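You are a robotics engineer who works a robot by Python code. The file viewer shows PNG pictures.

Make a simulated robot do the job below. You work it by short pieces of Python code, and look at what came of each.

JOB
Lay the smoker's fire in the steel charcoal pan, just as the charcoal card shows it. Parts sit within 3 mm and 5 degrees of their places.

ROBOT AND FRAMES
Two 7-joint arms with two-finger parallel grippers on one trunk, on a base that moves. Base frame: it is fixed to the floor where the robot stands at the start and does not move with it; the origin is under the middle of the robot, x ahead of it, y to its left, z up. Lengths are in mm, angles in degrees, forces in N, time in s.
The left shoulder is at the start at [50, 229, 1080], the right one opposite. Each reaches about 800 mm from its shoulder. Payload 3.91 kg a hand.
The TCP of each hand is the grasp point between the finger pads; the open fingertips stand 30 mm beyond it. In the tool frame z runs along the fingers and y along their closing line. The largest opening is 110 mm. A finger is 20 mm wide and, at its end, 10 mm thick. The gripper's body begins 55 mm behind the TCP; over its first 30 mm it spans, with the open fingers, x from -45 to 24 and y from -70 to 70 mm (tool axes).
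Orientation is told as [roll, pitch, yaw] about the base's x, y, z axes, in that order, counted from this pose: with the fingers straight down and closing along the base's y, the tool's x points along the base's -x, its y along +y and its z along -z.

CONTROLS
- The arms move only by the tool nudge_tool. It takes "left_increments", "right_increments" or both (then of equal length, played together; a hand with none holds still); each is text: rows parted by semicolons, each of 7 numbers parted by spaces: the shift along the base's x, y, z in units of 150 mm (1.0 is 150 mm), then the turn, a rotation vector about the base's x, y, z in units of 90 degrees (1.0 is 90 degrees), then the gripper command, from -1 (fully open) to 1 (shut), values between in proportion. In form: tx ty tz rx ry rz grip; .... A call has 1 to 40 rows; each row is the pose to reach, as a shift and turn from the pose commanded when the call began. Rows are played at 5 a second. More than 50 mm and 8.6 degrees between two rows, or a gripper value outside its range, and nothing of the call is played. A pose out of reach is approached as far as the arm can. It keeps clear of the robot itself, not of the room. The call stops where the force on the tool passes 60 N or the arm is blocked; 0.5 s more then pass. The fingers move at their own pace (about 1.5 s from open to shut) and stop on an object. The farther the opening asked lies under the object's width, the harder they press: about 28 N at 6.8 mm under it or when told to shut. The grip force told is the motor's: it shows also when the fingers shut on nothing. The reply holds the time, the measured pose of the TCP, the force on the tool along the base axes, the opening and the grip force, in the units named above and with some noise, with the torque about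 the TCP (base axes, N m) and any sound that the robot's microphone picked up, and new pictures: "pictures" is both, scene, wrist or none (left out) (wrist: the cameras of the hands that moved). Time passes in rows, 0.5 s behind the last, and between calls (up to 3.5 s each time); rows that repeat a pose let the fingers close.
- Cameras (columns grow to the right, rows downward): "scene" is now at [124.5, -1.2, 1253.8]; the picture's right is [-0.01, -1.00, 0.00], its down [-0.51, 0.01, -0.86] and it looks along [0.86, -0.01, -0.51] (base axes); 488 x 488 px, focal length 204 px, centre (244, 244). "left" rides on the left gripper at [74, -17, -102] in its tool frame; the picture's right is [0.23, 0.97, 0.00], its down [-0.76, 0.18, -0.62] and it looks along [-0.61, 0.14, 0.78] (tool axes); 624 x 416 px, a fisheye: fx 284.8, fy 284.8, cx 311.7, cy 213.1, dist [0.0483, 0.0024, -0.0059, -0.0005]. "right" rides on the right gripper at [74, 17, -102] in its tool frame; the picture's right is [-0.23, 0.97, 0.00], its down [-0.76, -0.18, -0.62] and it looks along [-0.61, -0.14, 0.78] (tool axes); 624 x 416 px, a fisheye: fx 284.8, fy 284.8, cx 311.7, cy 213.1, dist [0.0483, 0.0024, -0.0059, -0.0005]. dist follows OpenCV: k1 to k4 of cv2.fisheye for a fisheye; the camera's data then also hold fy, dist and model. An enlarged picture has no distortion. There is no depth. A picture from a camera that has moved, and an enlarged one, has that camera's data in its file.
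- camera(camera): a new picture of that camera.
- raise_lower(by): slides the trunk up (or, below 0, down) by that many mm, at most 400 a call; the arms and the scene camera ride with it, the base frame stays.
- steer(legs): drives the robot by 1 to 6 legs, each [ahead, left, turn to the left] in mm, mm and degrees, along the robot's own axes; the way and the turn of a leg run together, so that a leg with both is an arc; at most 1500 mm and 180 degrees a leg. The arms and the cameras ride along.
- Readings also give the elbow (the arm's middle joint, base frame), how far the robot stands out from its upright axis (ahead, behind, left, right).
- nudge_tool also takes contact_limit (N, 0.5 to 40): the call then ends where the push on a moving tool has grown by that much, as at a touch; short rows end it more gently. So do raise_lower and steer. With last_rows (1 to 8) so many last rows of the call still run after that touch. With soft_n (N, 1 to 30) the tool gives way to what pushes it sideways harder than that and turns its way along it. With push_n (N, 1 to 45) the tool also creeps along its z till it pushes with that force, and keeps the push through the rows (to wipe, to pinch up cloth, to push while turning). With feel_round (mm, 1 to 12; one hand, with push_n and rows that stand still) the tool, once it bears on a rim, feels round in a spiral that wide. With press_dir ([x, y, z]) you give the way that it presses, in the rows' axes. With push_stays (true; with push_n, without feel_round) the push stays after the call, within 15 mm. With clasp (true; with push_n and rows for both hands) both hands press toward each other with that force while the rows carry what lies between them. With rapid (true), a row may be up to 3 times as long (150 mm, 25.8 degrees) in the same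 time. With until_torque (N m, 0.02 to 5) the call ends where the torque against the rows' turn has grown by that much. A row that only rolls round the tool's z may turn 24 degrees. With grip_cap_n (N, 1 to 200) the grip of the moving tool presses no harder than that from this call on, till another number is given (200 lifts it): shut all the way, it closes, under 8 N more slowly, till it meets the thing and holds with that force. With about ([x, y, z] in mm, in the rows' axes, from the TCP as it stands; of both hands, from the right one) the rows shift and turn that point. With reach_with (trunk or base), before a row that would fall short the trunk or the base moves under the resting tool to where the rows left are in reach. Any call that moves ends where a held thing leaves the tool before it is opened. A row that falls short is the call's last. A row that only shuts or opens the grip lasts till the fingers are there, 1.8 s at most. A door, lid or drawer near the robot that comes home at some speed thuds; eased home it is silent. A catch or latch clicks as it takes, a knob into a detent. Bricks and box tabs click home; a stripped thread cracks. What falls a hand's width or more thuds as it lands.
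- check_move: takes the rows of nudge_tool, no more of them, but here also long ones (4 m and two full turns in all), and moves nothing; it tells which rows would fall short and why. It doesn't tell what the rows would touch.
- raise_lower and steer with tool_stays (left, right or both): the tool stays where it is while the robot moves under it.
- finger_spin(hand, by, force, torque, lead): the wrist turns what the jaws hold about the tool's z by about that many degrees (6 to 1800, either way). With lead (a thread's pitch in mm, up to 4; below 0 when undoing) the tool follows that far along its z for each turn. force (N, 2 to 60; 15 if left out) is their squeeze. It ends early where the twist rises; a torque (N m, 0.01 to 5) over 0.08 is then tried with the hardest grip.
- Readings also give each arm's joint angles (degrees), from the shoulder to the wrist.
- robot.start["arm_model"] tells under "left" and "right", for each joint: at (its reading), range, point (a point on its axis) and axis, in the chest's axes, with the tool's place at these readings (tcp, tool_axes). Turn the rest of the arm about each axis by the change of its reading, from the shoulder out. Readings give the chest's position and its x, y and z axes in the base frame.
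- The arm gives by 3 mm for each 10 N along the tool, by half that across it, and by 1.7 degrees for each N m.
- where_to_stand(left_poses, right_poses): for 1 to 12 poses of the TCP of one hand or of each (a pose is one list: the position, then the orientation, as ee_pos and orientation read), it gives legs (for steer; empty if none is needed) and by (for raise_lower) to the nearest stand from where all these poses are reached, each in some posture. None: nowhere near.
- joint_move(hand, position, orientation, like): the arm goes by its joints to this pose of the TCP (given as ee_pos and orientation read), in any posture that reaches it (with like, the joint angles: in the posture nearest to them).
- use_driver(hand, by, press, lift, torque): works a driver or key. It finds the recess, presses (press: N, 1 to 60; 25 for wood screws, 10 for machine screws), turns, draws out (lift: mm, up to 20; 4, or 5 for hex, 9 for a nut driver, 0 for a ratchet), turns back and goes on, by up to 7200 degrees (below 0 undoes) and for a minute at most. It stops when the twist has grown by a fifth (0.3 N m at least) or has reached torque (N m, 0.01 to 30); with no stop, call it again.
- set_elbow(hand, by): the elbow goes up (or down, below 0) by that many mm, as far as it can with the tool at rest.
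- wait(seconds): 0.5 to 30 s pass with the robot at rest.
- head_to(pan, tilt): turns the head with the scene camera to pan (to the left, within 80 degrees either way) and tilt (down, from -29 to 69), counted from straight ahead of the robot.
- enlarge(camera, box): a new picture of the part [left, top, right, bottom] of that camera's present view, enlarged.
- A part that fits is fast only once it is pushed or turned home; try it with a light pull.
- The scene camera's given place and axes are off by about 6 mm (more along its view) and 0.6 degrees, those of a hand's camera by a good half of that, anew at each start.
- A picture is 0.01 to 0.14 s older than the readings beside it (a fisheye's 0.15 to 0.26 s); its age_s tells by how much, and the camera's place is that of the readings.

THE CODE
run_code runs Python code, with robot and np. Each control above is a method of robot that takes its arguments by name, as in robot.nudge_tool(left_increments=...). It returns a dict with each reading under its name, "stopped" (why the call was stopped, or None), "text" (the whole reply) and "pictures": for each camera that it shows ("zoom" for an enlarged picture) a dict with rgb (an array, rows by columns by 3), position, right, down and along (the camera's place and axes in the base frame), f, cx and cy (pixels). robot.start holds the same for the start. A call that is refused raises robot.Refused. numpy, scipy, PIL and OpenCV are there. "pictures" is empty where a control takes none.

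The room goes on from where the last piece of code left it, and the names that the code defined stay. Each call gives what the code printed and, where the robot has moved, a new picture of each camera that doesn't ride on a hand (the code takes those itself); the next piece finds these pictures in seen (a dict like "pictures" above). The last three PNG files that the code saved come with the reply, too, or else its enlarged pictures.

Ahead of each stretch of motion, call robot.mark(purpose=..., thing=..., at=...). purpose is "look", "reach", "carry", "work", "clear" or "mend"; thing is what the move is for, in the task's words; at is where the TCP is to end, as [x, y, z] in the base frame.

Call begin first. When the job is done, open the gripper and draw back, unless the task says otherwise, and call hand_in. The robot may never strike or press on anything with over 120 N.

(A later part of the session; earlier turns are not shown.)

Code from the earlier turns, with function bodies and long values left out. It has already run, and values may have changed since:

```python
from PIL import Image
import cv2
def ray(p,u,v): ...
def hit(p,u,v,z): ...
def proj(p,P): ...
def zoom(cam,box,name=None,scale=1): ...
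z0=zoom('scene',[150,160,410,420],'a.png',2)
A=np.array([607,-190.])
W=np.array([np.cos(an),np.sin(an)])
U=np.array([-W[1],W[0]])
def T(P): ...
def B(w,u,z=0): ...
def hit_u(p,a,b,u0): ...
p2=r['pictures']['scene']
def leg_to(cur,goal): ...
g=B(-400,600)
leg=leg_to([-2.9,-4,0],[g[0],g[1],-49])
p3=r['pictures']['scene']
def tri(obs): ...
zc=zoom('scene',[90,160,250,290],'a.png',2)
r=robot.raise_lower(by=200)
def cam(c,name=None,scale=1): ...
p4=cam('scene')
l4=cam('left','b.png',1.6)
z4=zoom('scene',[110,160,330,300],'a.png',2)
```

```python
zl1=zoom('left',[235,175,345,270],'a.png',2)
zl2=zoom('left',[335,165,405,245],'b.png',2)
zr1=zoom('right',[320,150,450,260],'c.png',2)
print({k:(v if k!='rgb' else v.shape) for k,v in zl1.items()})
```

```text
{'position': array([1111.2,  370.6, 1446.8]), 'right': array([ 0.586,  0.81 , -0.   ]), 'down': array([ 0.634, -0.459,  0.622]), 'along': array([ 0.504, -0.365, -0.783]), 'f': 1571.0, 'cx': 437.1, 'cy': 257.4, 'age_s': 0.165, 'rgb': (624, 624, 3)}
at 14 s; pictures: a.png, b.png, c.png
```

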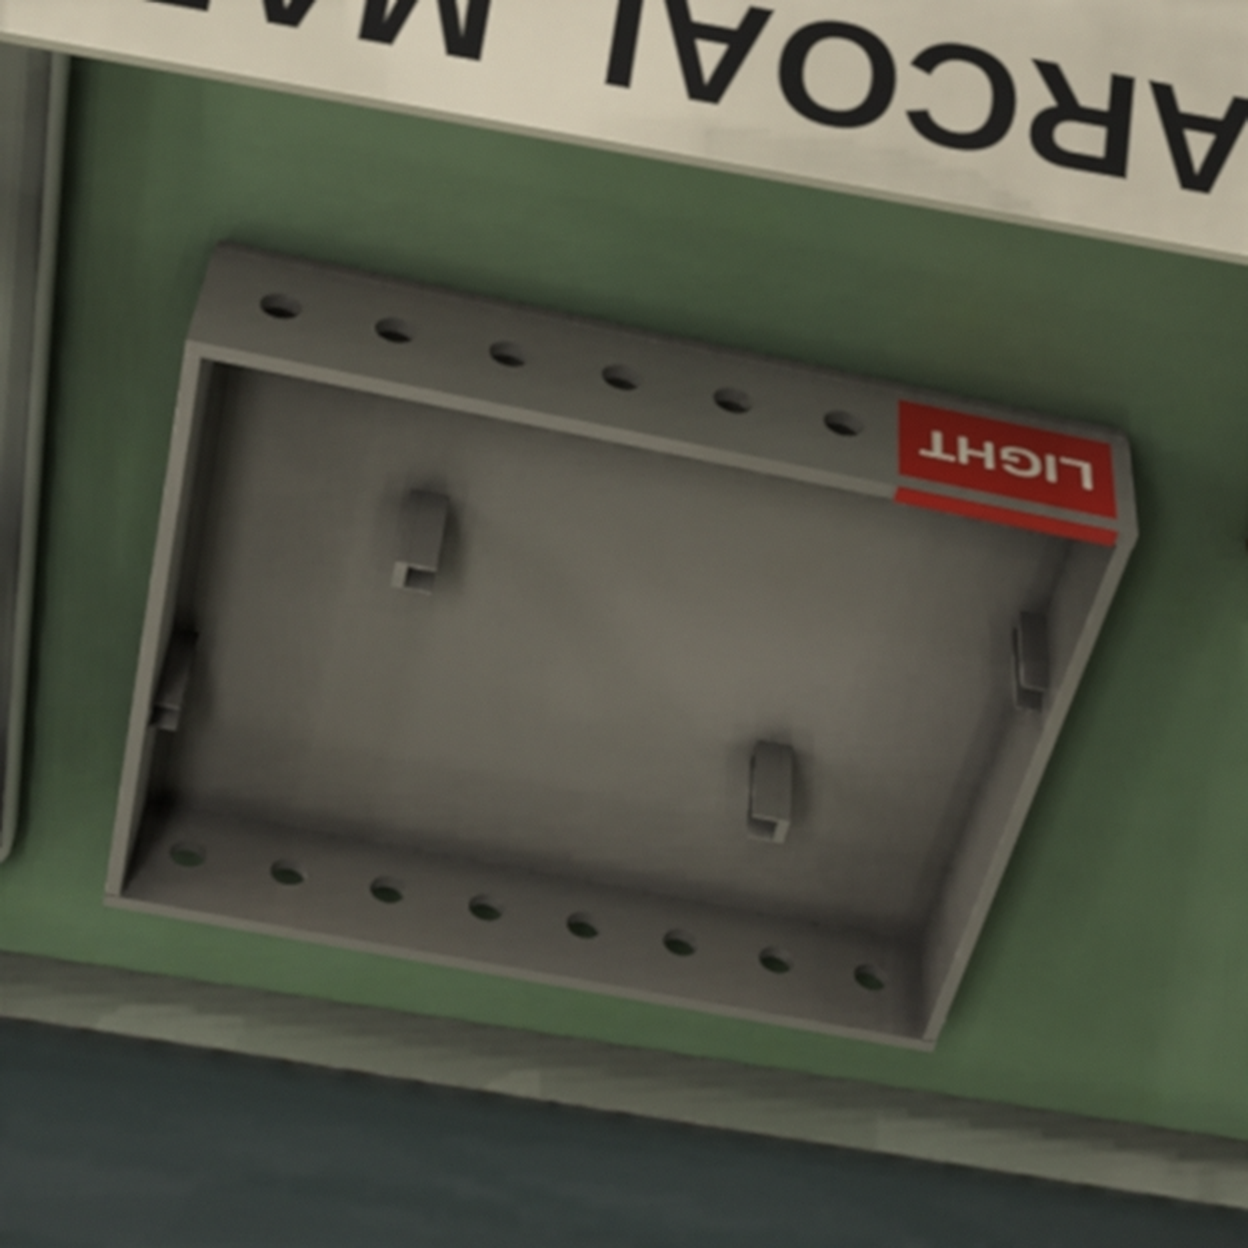

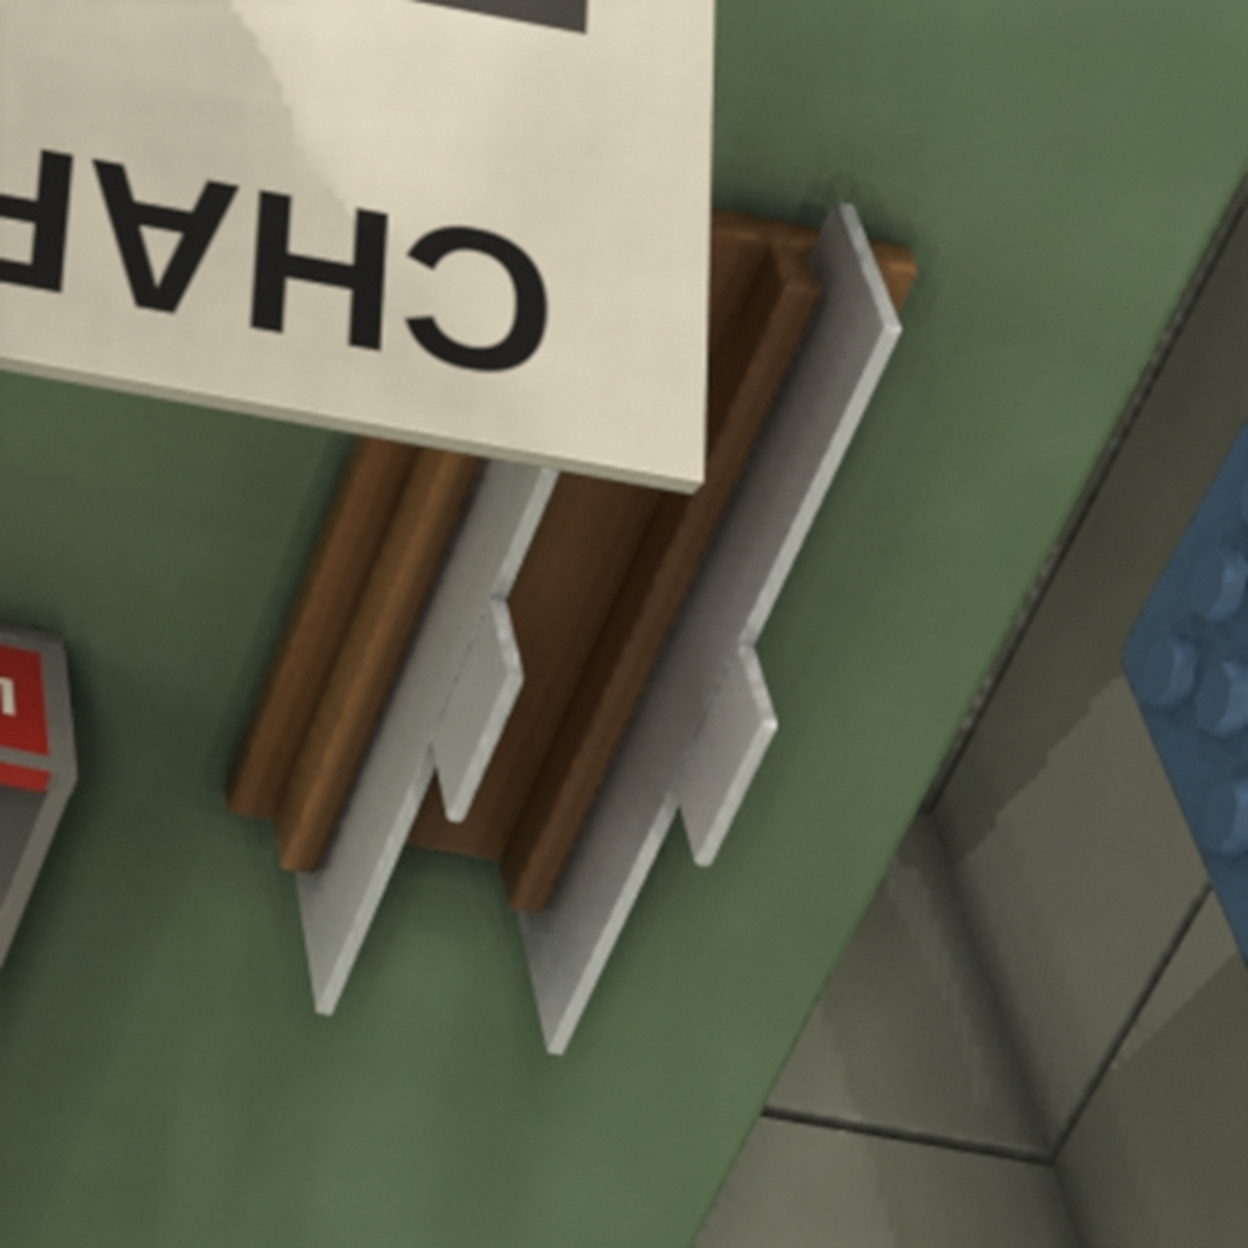

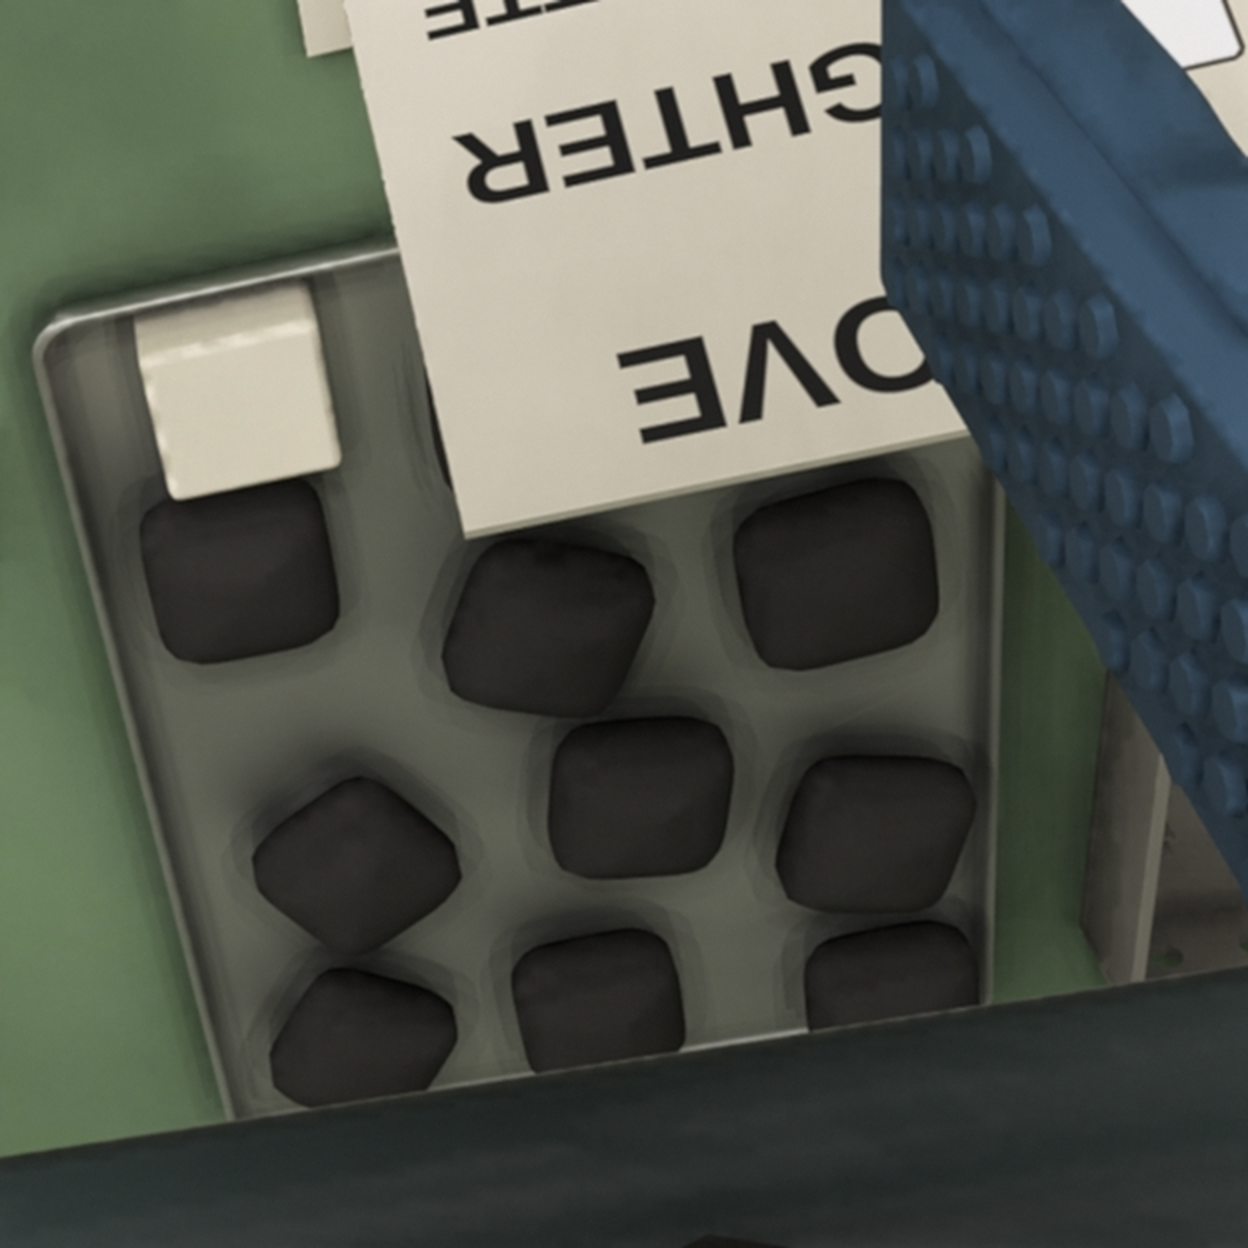

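```python
def T3(P): return np.array([(P[:2]-A)@W,(P[:2]-A)@U,P[2]])
print('floor corners',T3(hit(zl1,220/2,240/2,826)),T3(hit(zl1,1127/2,432/2,826)))
for h in (860,865,870,875):
    print(h,[T3(hit(zl1,a/2,b/2,h))[:2] for a,b in ((188,340),(1139,534),(934,1051),(104,903))])
for n,(a,b) in dict(p1=(415,578),p2=(767,830),p3=(163,718),p4=(1030,700)).items(): print(n,T3(hit(zl1,a/2,b/2,862)))
for n,(a,b) in dict(p1b=(430,490),p2b=(773,741)).items(): print(n,T3(hit(zl1,a/2,b/2,829)))
print('rack',T3(hit(zl2,917/2,265/2,834)),T3(hit(zl2,230/2,810/2,834)))
for h in (865,875,885):
    print(h,[T3(hit(zl2,a/2,b/2,h))[:2] for a,b in ((895,328),(556,1050),(324,1011))])
print([T3(hit(zl2,a/2,b/2,834))[:2] for a,b in ((845,205),)])
for h in (895,905):
    print(h,[T3(hit(zl2,a/2,b/2,h))[:2] for a,b in ((770,722),(704,862),(516,678),(455,820))])
print(T3(hit(p3,75/2,583/2,826)),T3(hit(p4,85,326,826)),T3(hit(p4,446,324,826)),T3(hit(z4,182/2,377/2,826)))
```

```text
floor corners [342.858 690.96  826.   ] [348.896 915.104 826.   ]
860 [array([348.077, 689.721]), array([353.546, 917.204]), array([542.718, 912.986]), array([536.306, 685.256])]
865 [array([344.325, 690.22 ]), array([349.747, 915.765]), array([537.307, 911.583]), array([530.95 , 685.793])]
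870 [array([340.572, 690.719]), array([345.948, 914.325]), array([531.896, 910.179]), array([525.594, 686.33 ])]
875 [array([336.82 , 691.218]), array([342.149, 912.886]), array([526.485, 908.776]), array([520.238, 686.868])]
p1 [404.854 749.993 862.   ]
p2 [468.331 850.274 862.   ]
p3 [464.52  694.748 862.   ]
p4 [409.361 904.911 862.   ]
p1b [403.683 749.796 829.   ]
p2b [467.369 850.802 829.   ]
rack [ 235.274 1030.867  834.   ] [374.568 953.885 834.   ]
865 [array([ 230.622, 1017.835]), array([ 391.953, 1018.971]), array([392.444, 974.383])]
875 [array([ 225.071, 1013.203]), array([ 383.63 , 1014.319]), array([384.112, 970.497])]
885 [array([ 219.521, 1008.57 ]), array([ 375.306, 1009.667]), array([375.78 , 966.612])]
[array([ 227.069, 1014.583])]
895 [array([ 290.174, 1014.069]), array([ 320.821, 1014.496]), array([291.001, 970.426]), array([321.637, 970.655])]
905 [array([ 283.243, 1009.253]), array([ 313.334, 1009.672]), array([284.055, 966.401]), array([314.135, 966.626])]
[ -32.333 1074.06   826.   ] [ -26.15  1079.463  826.   ] [-22.405  -8.862 826.   ] [ 611.203 1086.011  826.   ]
at 14 s; pictures: none, as the robot has not moved
```

```python
import pickle
from PIL import ImageDraw
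def ortho(p_,wr,ur,z,s=4,grid=20,gamma=1.0,gain=1.0):
    # up = +w, left = +u
    nw=int((wr[1]-wr[0])*s); nu=int((ur[1]-ur[0])*s)
    ww=wr[1]-(np.arange(nw)+.5)/s; uu=ur[1]-(np.arange(nu)+.5)/s
    Wg,Ug=np.meshgrid(ww,uu,indexing='ij')
    P=np.stack([A[0]+Wg*W[0]+Ug*U[0],A[1]+Wg*W[1]+Ug*U[1],np.full_like(Wg,z)],-1).reshape(-1,3)
    q=proj(p_,P).reshape(nw,nu,2).astype(np.float32)-0.5
    im=cv2.remap(p_['rgb'],q[...,0],q[...,1],cv2.INTER_CUBIC)
    im=np.clip(255*(im/255.*gain)**gamma,0,255).astype(np.uint8)
    im=Image.fromarray(im); d=ImageDraw.Draw(im)
    if grid:
        for w in np.arange(np.ceil(wr[0]/grid)*grid,wr[1],grid):
            y=(wr[1]-w)*s; d.text((2,y-5),str(int(w)),fill=(255,255,0))
            for u in np.arange(np.ceil(ur[0]/grid)*grid,ur[1],grid):
                x=(ur[1]-u)*s; d.line([x-2,y,x+2,y],fill=(0,255,255)); d.line([x,y-2,x,y+2],fill=(0,255,255))
        for u in np.arange(np.ceil(ur[0]/grid)*grid,ur[1],grid): d.text(((ur[1]-u)*s-8,2),str(int(u)),fill=(255,255,0))
    return im
ortho(zl1,(320,560),(670,930),866,4,gamma=.7).save('a.png')
ortho(zr1,(240,600),(410,690),841,3,gamma=.6).save('b.png')
src=np.float32([[74,162],[864,157],[878,761],[185,771]])/2
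H=cv2.getPerspectiveTransform(src,np.float32([[20,20],[20+226*4,20],[20+226*4,20+187*4],[20,20+187*4]]))
cardim=cv2.warpPerspective(zc['rgb'],H,(960,840),flags=cv2.INTER_CUBIC); Image.fromarray(cardim).save('c.png')
```

```text
at 14 s; pictures: a.png, b.png, c.png
```

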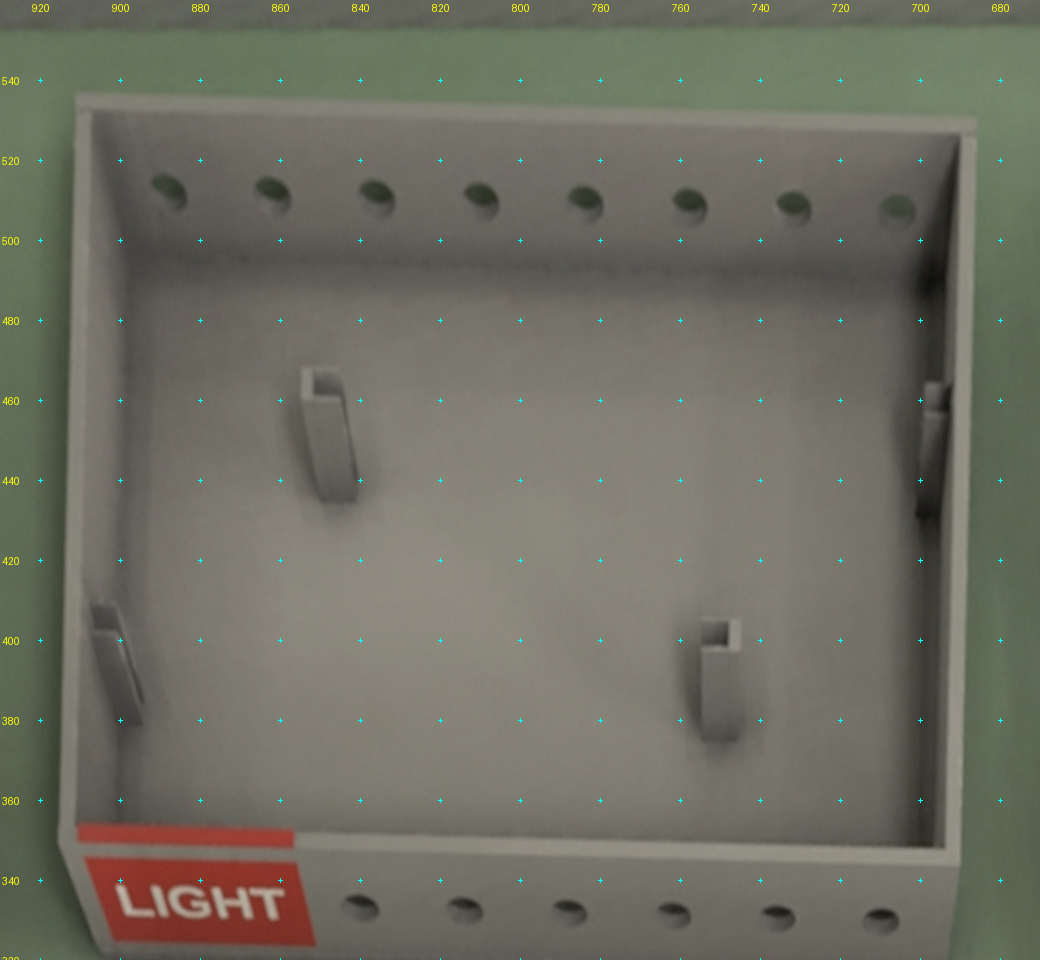

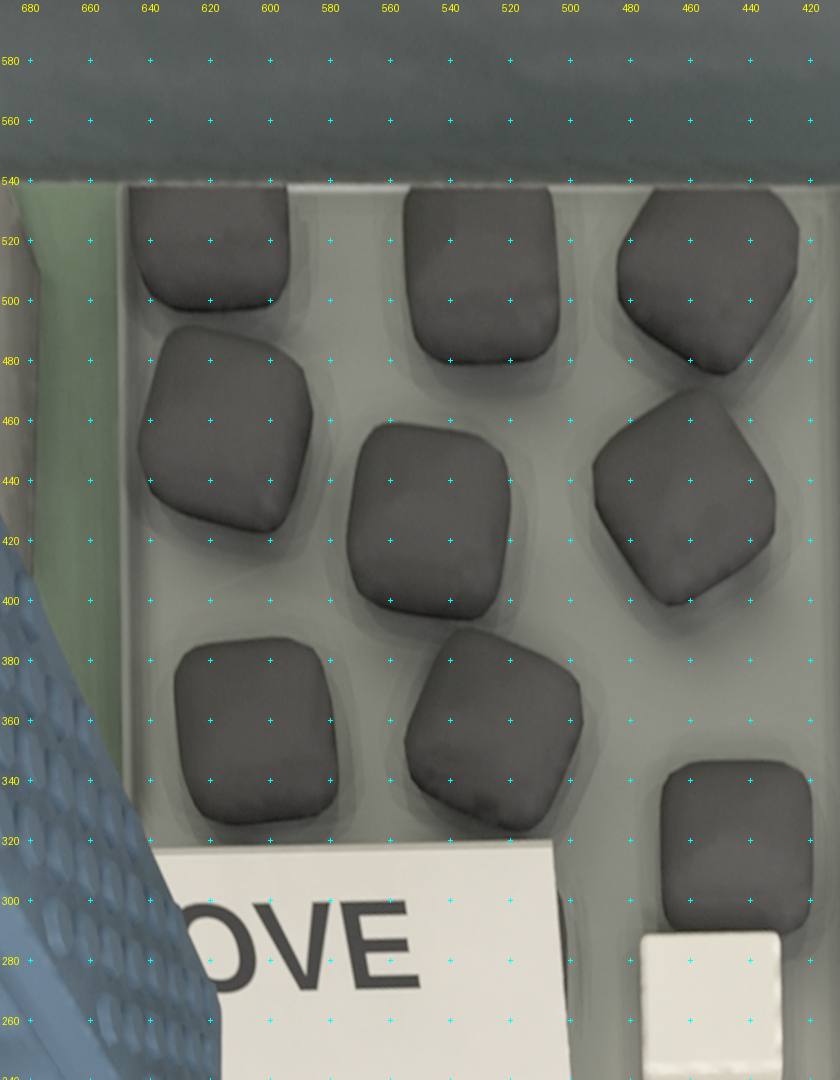

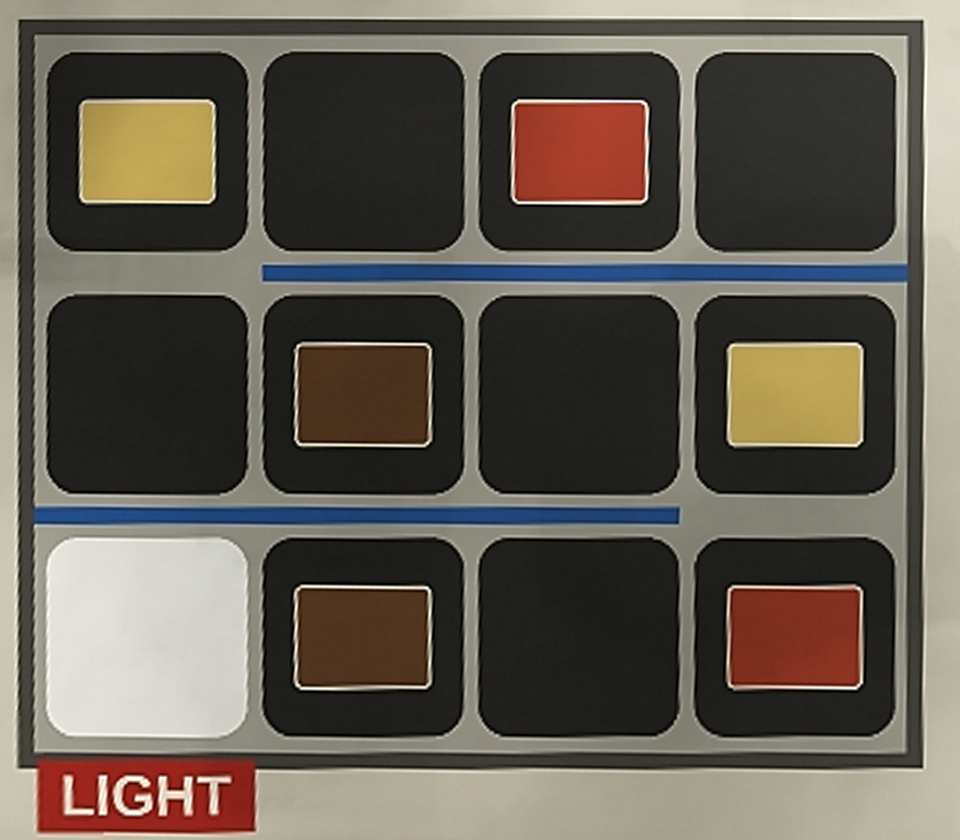

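```python
from scipy.spatial.transform import Rotation as Rot
from scipy.optimize import least_squares
AM=robot.start['arm_model']
def fk(hand,q):
    m=AM[hand]; R=np.eye(3); t=np.zeros(3); pts=[]
    for i in range(7):
        a=np.array(m['axis'][i]); a=a/np.linalg.norm(a); c=np.array(m['point'][i])
        pts.append(R@c+t)
        Ri=Rot.from_rotvec(a*np.radians(q[i]-m['at'][i])).as_matrix()
        t=R@(c-Ri@c)+t; R=R@Ri
    return R@np.array(m['tcp'])+t, R@np.array(m['tool_axes']).T, np.array(pts)
R0=np.diag([-1.,1,-1])
def Rz(a): return Rot.from_euler('z',a,degrees=True).as_matrix()
def ik(hand,P,R,q0,wq=0.02):
    lo,hi=np.array(AM[hand]['range']).T
    def f(q):
        a,b,_=fk(hand,q); return np.r_[a-P,Rot.from_matrix(b@R.T).as_rotvec()*300,(q-q0)*wq]
    s=least_squares(f,np.clip(q0,lo+1.1,hi-1.1),bounds=(lo+1,hi-1)); return s.x,np.linalg.norm(s.fun[:6])
print(fk('left',r['left_joint angles'])[0])
# finger profile of right hand from the scene camera
zf=zoom('scene',[300,110,390,200],'a.png',2)
zf2=zoom('scene',[125,75,215,165],'b.png',2)
```

```text
[382.582 164.215  64.869]
at 14 s; pictures: a.png, b.png
```

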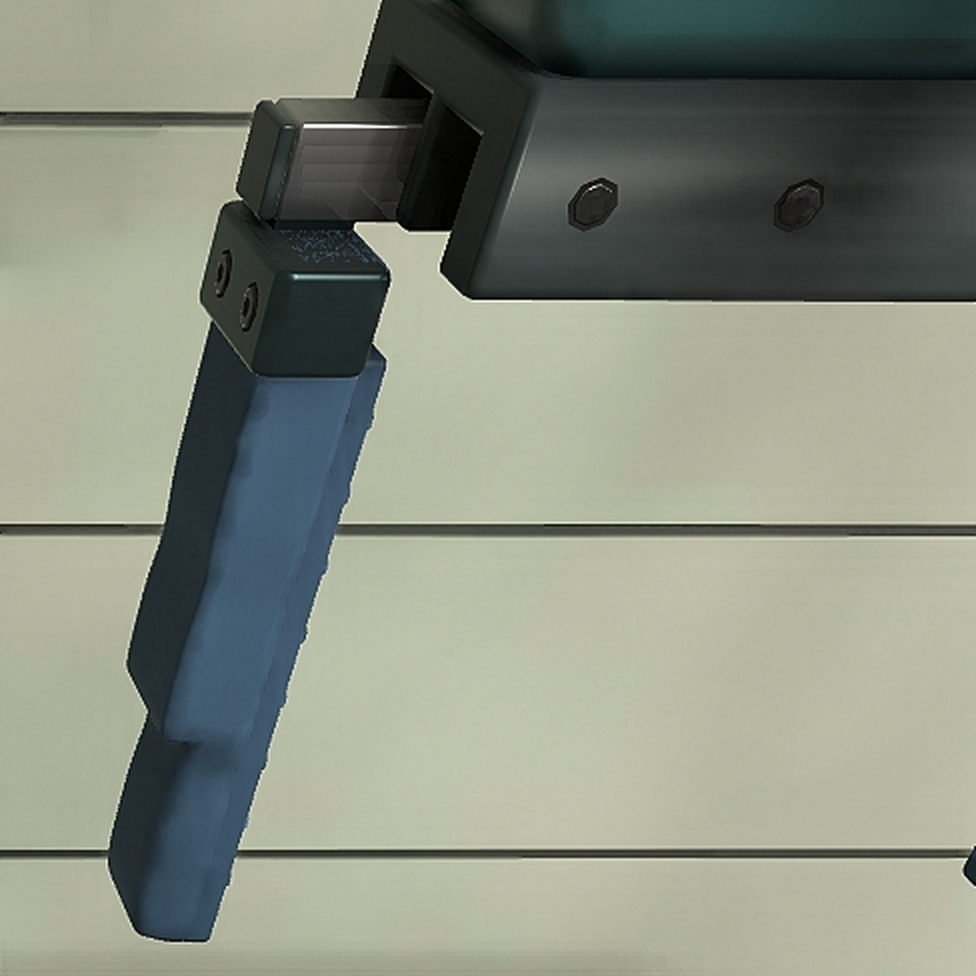

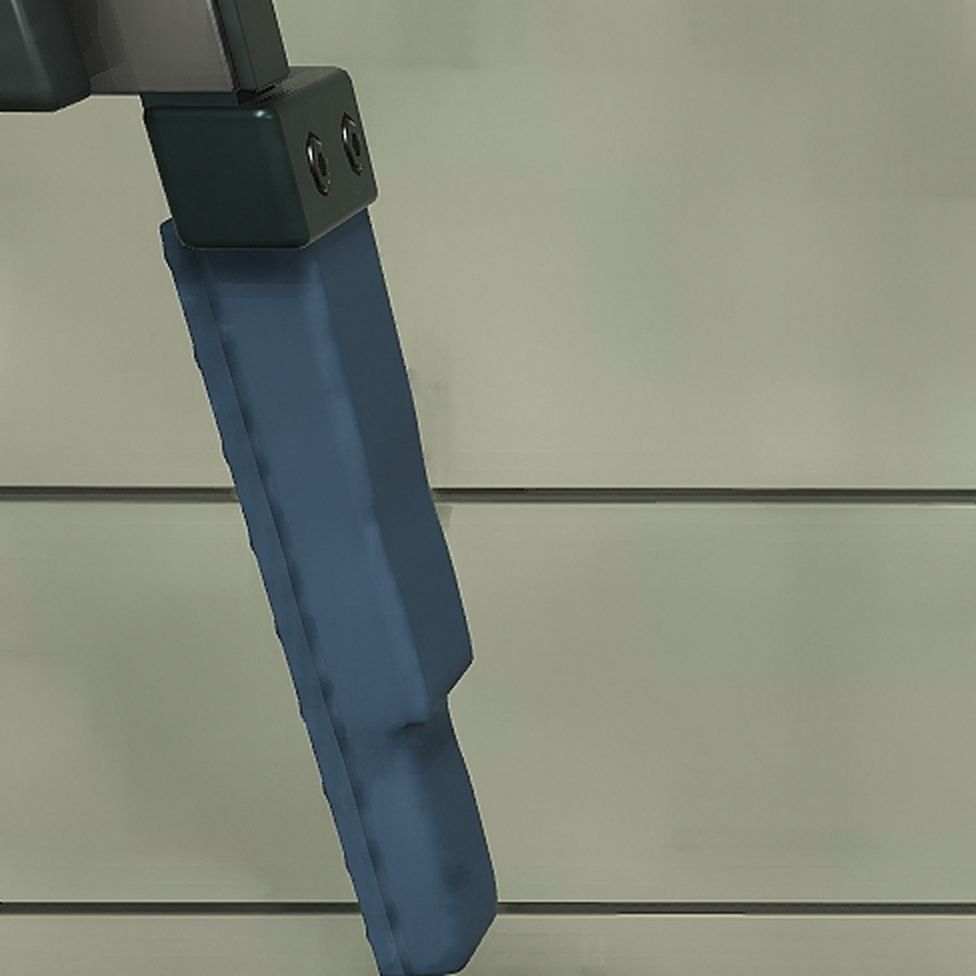

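```python
def pose(r,h): return np.array(r[h+'_ee_pos']), Rot.from_euler('xyz',r[h+'_orientation'],degrees=True).as_matrix()@R0
P,R=pose(r,'right')
def hit_tool(p_,u,v,P,R,x):
    o=R.T@(np.array(p_['position'])-P); d=R.T@ray(p_,u,v); return o+d*(x-o[0])/d[0]
for a,b in ((210,940),(140,936),(165,740),(258,742),(190,745),(255,376),(385,358)): print(hit_tool(zf,a/2,b/2,P,R,10))
P,R=pose(r,'left')
for a,b in ((368,965),(455,970),(428,722),(320,725),(310,248),(163,228)): print(hit_tool(zf2,a/2,b/2,P,R,10))
# reach study: table frame = (w,u,z)
def reach(w0,u0,phi,cz,tp,yaw,q0):
    Rc=Rz(phi); P=Rc.T@(np.array(tp)-[w0,u0,cz]); R=Rc.T@Rz(yaw)@R0
    q,e=ik('left',P,R,np.array(q0,float)); _,_,pts=fk('left',q)
    pts=pts@Rc.T+[w0,u0,cz]; return q,e,pts
np.set_printoptions(precision=0,suppress=True)
q0=[80,40,-60,60,-60,80,-60]
for w0,u0,phi in ((-200,560,-45),(-170,560,-45),(-200,620,-60),(-140,520,-30)):
    print('stand',w0,u0,phi)
    for tp,yaw in (((502,882,872),-90),((502,882,872),0),((502,882,872),90),((525,620,872),0),((510,455,872),0),((265,455,872),0),((305,1014,905),0),((70,200,865),0)):
        q,e,pts=reach(w0,u0,phi,1280,tp,yaw,q0); print(tp,yaw,q,round(e,1),'elb',pts[3],'d',np.linalg.norm(pts[5]-pts[1]).round())
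```

```text
[10.    58.781 26.389]
[10.    68.266 25.776]
[10.    71.829 -2.11 ]
[10.    60.196 -1.842]
[10.    68.552 -1.445]
[ 10.     72.504 -45.079]
[ 10.     58.731 -46.957]
[ 10.    -54.673  26.715]
[ 10.    -64.855  27.365]
[ 10.    -69.403  -0.417]
[ 10.    -57.401  -0.156]
[ 10.    -70.038 -43.447]
[ 10.    -56.434 -45.08 ]
stand -200 560 -45
(502, 882, 872) -90 [ -65.  118.  -29.   65. -163.  -33. -125.] 49.3 elb [ 287.  791. 1322.] d 535.0
(502, 882, 872) 0 [  -1.   75.  -20.   50.  -90.   64. -171.] 14.7 elb [ 220.  885. 1194.] d 570.0
(502, 882, 872) 90 [ 40.  79. -82.  42. -62.  56. -91.] 0.0 elb [ 247.  861. 1220.] d 584.0
(525, 620, 872) 0 [  59.   58.  -82.   47.  -89.   65. -147.] 0.0 elb [ 287.  753. 1188.] d 575.0
(510, 455, 872) 0 [  67.   32.  -87.   26.  -90.   68. -141.] 0.0 elb [ 280.  613. 1173.] d 603.0
(265, 455, 872) 0 [  60.   53.  -92.  102. -114.   69.  -82.] 0.0 elb [ 287.  732. 1178.] d 416.0
(305, 1014, 905) 0 [  87.  126. -125.   88.  -90.   52. -171.] 23.2 elb [  61.  991. 1277.] d 468.0
(70, 200, 865) 0 [  67.   -3. -102.   63. -106.   71.  -64.] 0.0 elb [ 174.  462. 1158.] d 541.0
stand -170 560 -45
(502, 882, 872) -90 [ -65.  118.  -29.   68. -163.  -32. -125.] 31.8 elb [ 316.  793. 1321.] d 527.0
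(502, 882, 872) 0 [ -19.   76.   -5.   56.  -88.   62. -171.] 0.7 elb [ 235.  903. 1200.] d 557.0
(502, 882, 872) 90 [ 42.  86. -90.  56. -61.  50. -85.] 0.0 elb [ 266.  883. 1248.] d 558.0
(525, 620, 872) 0 [  57.   63.  -83.   60.  -91.   63. -139.] 0.0 elb [ 311.  782. 1197.] d 547.0
(510, 455, 872) 0 [  66.   40.  -88.   45.  -94.   67. -129.] 0.0 elb [ 319.  656. 1178.] d 578.0
(265, 455, 872) 0 [  58.   53.  -92.  107. -117.   70.  -76.] 0.0 elb [ 316.  730. 1173.] d 397.0
(305, 1014, 905) 0 [  83.  129. -126.   92.  -90.   49. -171.] 20.2 elb [  73.  994. 1290.] d 452.0
(70, 200, 865) 0 [  67.   -5. -102.   64. -107.   71.  -60.] 0.0 elb [ 193.  455. 1156.] d 538.0
stand -200 620 -60
(502, 882, 872) -90 [ -65.  104.  -34.   59. -163.  -37. -122.] 9.4 elb [ 319.  785. 1293.] d 550.0
(502, 882, 872) 0 [ 101.  104. -146.   60.  -67.   50. -171.] 9.4 elb [ 257.  894. 1251.] d 549.0
(502, 882, 872) 90 [  42.   93. -111.   55.  -32.   42.  -96.] 0.0 elb [ 291.  849. 1273.] d 560.0
(525, 620, 872) 0 [  49.   75.  -81.   59.  -82.   58. -140.] 0.0 elb [ 317.  771. 1217.] d 552.0
(510, 455, 872) 0 [  61.   52.  -83.   42.  -90.   66. -131.] 0.0 elb [ 316.  650. 1183.] d 583.0
(265, 455, 872) 0 [  55.   65.  -88.  105. -114.   66.  -74.] 0.0 elb [ 320.  720. 1193.] d 402.0
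(305, 1014, 905) 0 [  85.  144. -127.   92.  -90.   50. -171.] 18.0 elb [  71.  998. 1287.] d 453.0
(70, 200, 865) 0 [  68.    8.  -98.   62. -105.   70.  -61.] 0.0 elb [ 187.  456. 1160.] d 542.0
stand -140 520 -30
(502, 882, 872) -90 [  78.   73. -146.   75. -145.    6. -171.] 153.7 elb [ 248.  898. 1242.] d 509.0
(502, 882, 872) 0 [  39.   71.  -63.   54.  -89.   64. -171.] 1.8 elb [ 232.  902. 1195.] d 562.0
(502, 882, 872) 90 [ 51.  72. -81.  53. -81.  60. -82.] 0.0 elb [ 241.  898. 1210.] d 564.0
(525, 620, 872) 0 [  64.   48.  -88.   56.  -95.   66. -141.] 0.0 elb [ 300.  779. 1183.] d 557.0
(510, 455, 872) 0 [  69.   23.  -92.   39.  -95.   69. -133.] 0.0 elb [ 306.  645. 1173.] d 589.0
(265, 455, 872) 0 [  63.   39.  -97.  104. -118.   72.  -79.] 0.0 elb [ 302.  736. 1161.] d 407.0
(305, 1014, 905) 0 [  82.  114. -122.   91.  -90.   50. -171.] 17.4 elb [  69. 1000. 1285.] d 455.0
(70, 200, 865) 0 [  65.  -19. -107.   61. -107.   72.  -63.] 0.0 elb [ 181.  461. 1154.] d 545.0
at 14 s; pictures: none, as the robot has not moved
```

```python
np.set_printoptions(precision=1,suppress=True)
AN=-49.0
S={'r':r}
GW={'left':110.,'right':110.}
def yaw_of(r,h,near=90):
    y=r[h+'_orientation'][2]-AN
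    return y+360*np.round((near-y)/360)
YAW={'left':0.,'right':0.}
def here(h='left'):
    r=S['r']; return T3(np.array(r[h+'_ee_pos'])), yaw_of(r,h,YAW[h])
def wp(p,yaw,g,v=200,rad=0,hold=0): return dict(p=np.array(p,float),yaw=float(yaw),g=float(g),v=v,rad=rad,hold=hold)
def sample(x0,wps,acc=600):
    pts=[x0]+[np.r_[w['p'],w['yaw'],w['g']] for w in wps]
    def L(a,b): d=b-a; return max(np.linalg.norm(d[:3]),abs(d[3])*5.2,1e-6)
    X=[pts[0]]; V=[wps[0]['v']]
    for i,w in enumerate(wps):
        a=X[-1]; b=pts[i+1]; last=i==len(wps)-1
        if not last and w['rad']>0:
            c=pts[i+2]; la=L(a,b); lc=L(b,c)
            ra=min(w['rad'],la*0.95); rc=min(w['rad'],lc*0.5)
            b0=b+(a-b)*ra/la; b1=b+(c-b)*rc/lc
            for t in np.linspace(0,1,40)[1:]: X.append(a+(b0-a)*t); V.append(w['v'])
            for t in np.linspace(0,1,40)[1:]: X.append((1-t)**2*b0+2*t*(1-t)*b+t*t*b1); V.append(max(w['v'],wps[i+1]['v']))
        else:
            for t in np.linspace(0,1,60)[1:]: X.append(a+(b-a)*t); V.append(w['v'])
            if not last: V[-1]=min(V[-1],40)
    X=np.array(X); V=np.array(V,float); ds=np.array([L(X[i],X[i+1]) for i in range(len(X)-1)])
    V[0]=min(V[0],40); V[-1]=min(V[-1],15)
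    for i in range(1,len(V)): V[i]=min(V[i],np.sqrt(V[i-1]**2+2*acc*ds[i-1]))
    for i in range(len(V)-2,-1,-1): V[i]=min(V[i],np.sqrt(V[i+1]**2+2*acc*ds[i]))
    t=np.r_[0,np.cumsum(2*ds/(V[1:]+V[:-1]))]; n=max(1,int(np.ceil(t[-1]/0.2)))
    tt=np.linspace(0,t[-1],n+1)[1:]
    return np.stack([np.interp(tt,t,X[:,k]) for k in range(5)],1)
def plan(wps,h='left'):
    p0,y0=here(h); x0=np.r_[p0,y0,GW[h]]; out=[]; cur=[]
    for w in wps:
        cur.append(w)
        if w['hold'] or w is wps[-1]:
            if len(cur)==1 and np.allclose(np.r_[w['p'],w['yaw']],x0[:4],atol=0.02): X=np.array([np.r_[w['p'],w['yaw'],w['g']]])
            else: X=sample(x0,cur)
            out+=list(X)+[X[-1]]*max(0,int(w['hold'])); x0=X[-1]; cur=[]
    return np.array(out)
def rows_of(X,h='left'):
    P,R=pose(S['r'],h); _,y0=here(h); res=Rot.from_matrix(R@(Rz(y0+AN)@R0).T).as_rotvec(); rows=[]
    for i,x in enumerate(X):
        f=max(0,1-(i+1)/min(3,len(X)))
        Rt=Rot.from_rotvec(res*f).as_matrix()@Rz(x[3]+AN)@R0
        rv=Rot.from_matrix(Rt@R.T).as_rotvec(degrees=True)/90
        rows.append(np.r_[(B(*x[:3])-P)/150,rv,np.clip(1-x[4]/55,-1,1)])
    return '; '.join(' '.join('%.5f'%v for v in q) for q in rows)
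def brief(r,h='left'):
    print('t',r['time_s'],'stop',r['stopped'],'| tcp',T3(np.array(r[h+'_ee_pos'])),'ori',np.array(r[h+'_orientation'])-[0,0,AN],'F',r[h+'_ft_force'],'grip',r[h+'_grip_width'],r[h+'_finger_force'],'| elb',T3(np.array(r[h+'_elbow'])),'q',r[h+'_joint angles'],'chest',T3(np.array(r['chest position'])))
    extra={k:v for k,v in r.items() if not k.startswith(('left_','right_')) and k not in ('stopped','time_s','text','pictures','trunk travel left (down, up)','robot x, y, heading','stands out','chest position','chest axes','head pan, tilt')}
    if extra: print('  ',extra)
def go(wps,h='left',check=False,**kw):
    X=plan(wps,h); s_=rows_of(X,h)
    if check:
        c=robot.check_move(**{h+'_increments':s_}); print(len(X),'rows:',c['text']); return X
    r=robot.nudge_tool(**{h+'_increments':s_},**kw); S['r']=r; GW[h]=X[-1,4]; YAW[h]=X[-1,3]; brief(r,h); return r
def mark(purpose,thing,p): robot.mark(purpose=purpose,thing=thing,at=[round(float(x),1) for x in B(*p)])
print(here())
w_=[wp((30,790,1270),135,110)]
X=go(w_,check=True)
```

```text
(array([ -16.8,  766.6, 1346.1]), np.float64(0.0))
19 rows: every row is in reach
at 14 s; pictures: scene
```

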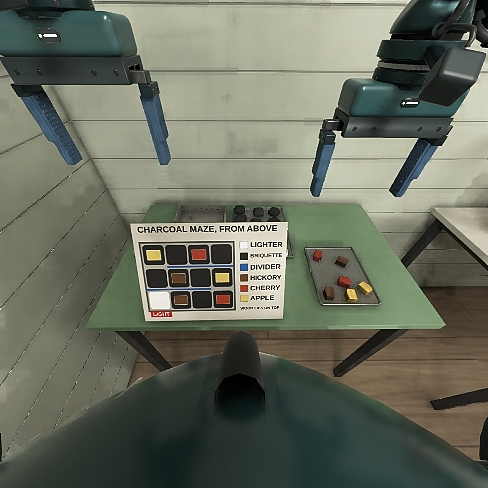

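```python
zr2=zoom('right',[185,85,315,215]); zs_w=zoom('scene',[300,235,385,320])
L4=dict(r=S['r'],zs=[zl1,zl2],full=l4)
mark('reach','first briquette (ready pose)',(30,790,1230))
r=go([wp((30,790,1230),135,80)])
l5=cam('left','a.png',1.6)
```

```text
t 18.4 stop None | tcp [  29.2  790.2 1227.8] ori [  0.1  -0.1 134.9] F [-0.4, 0.2, -0.1] grip 79.6 0.1 | elb [-161.9 1023.7 1433.2] q [130.9, 41.5, -117.0, 104.0, -60.6, 85.6, 9.0] chest [-401.1  602.2 1281. ]
   {"left joints allow a turn about the tool's z of": [190.0, -170.0]}
at 18 s; pictures: scene, a.png
```

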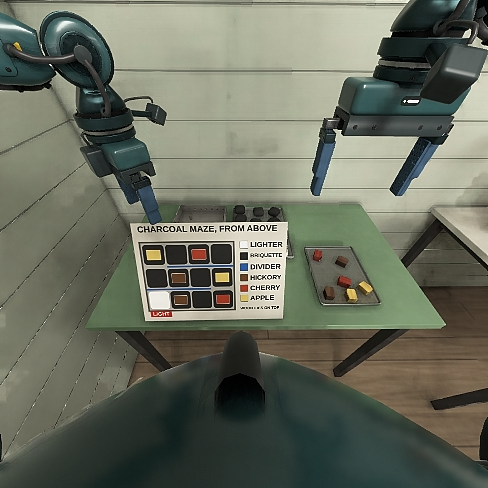

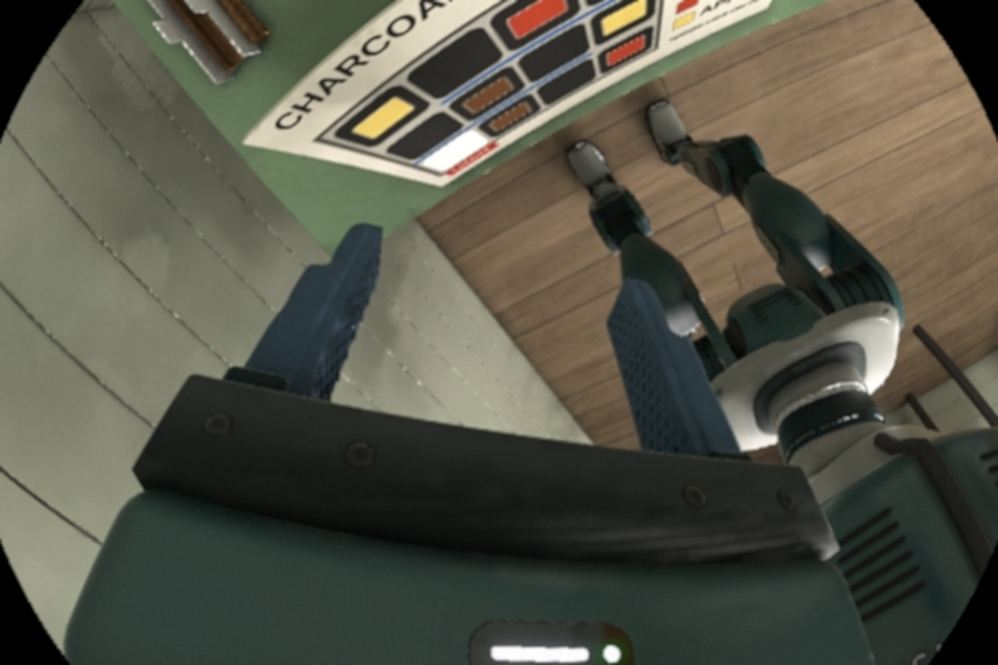

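```python
zb=zoom('left',[340,50,590,300],'a.png',2)
zrack5=zoom('left',[80,0,190,70],'b.png',1.5)
zcam=zoom('scene',[70,80,180,190],'c.png',2)
print(zb['position'],T3(zb['position']))
```

```text
[1235.4  231.8 1329.8] [  93.9  751.  1329.8]
at 18 s; pictures: a.png, b.png, c.png
```

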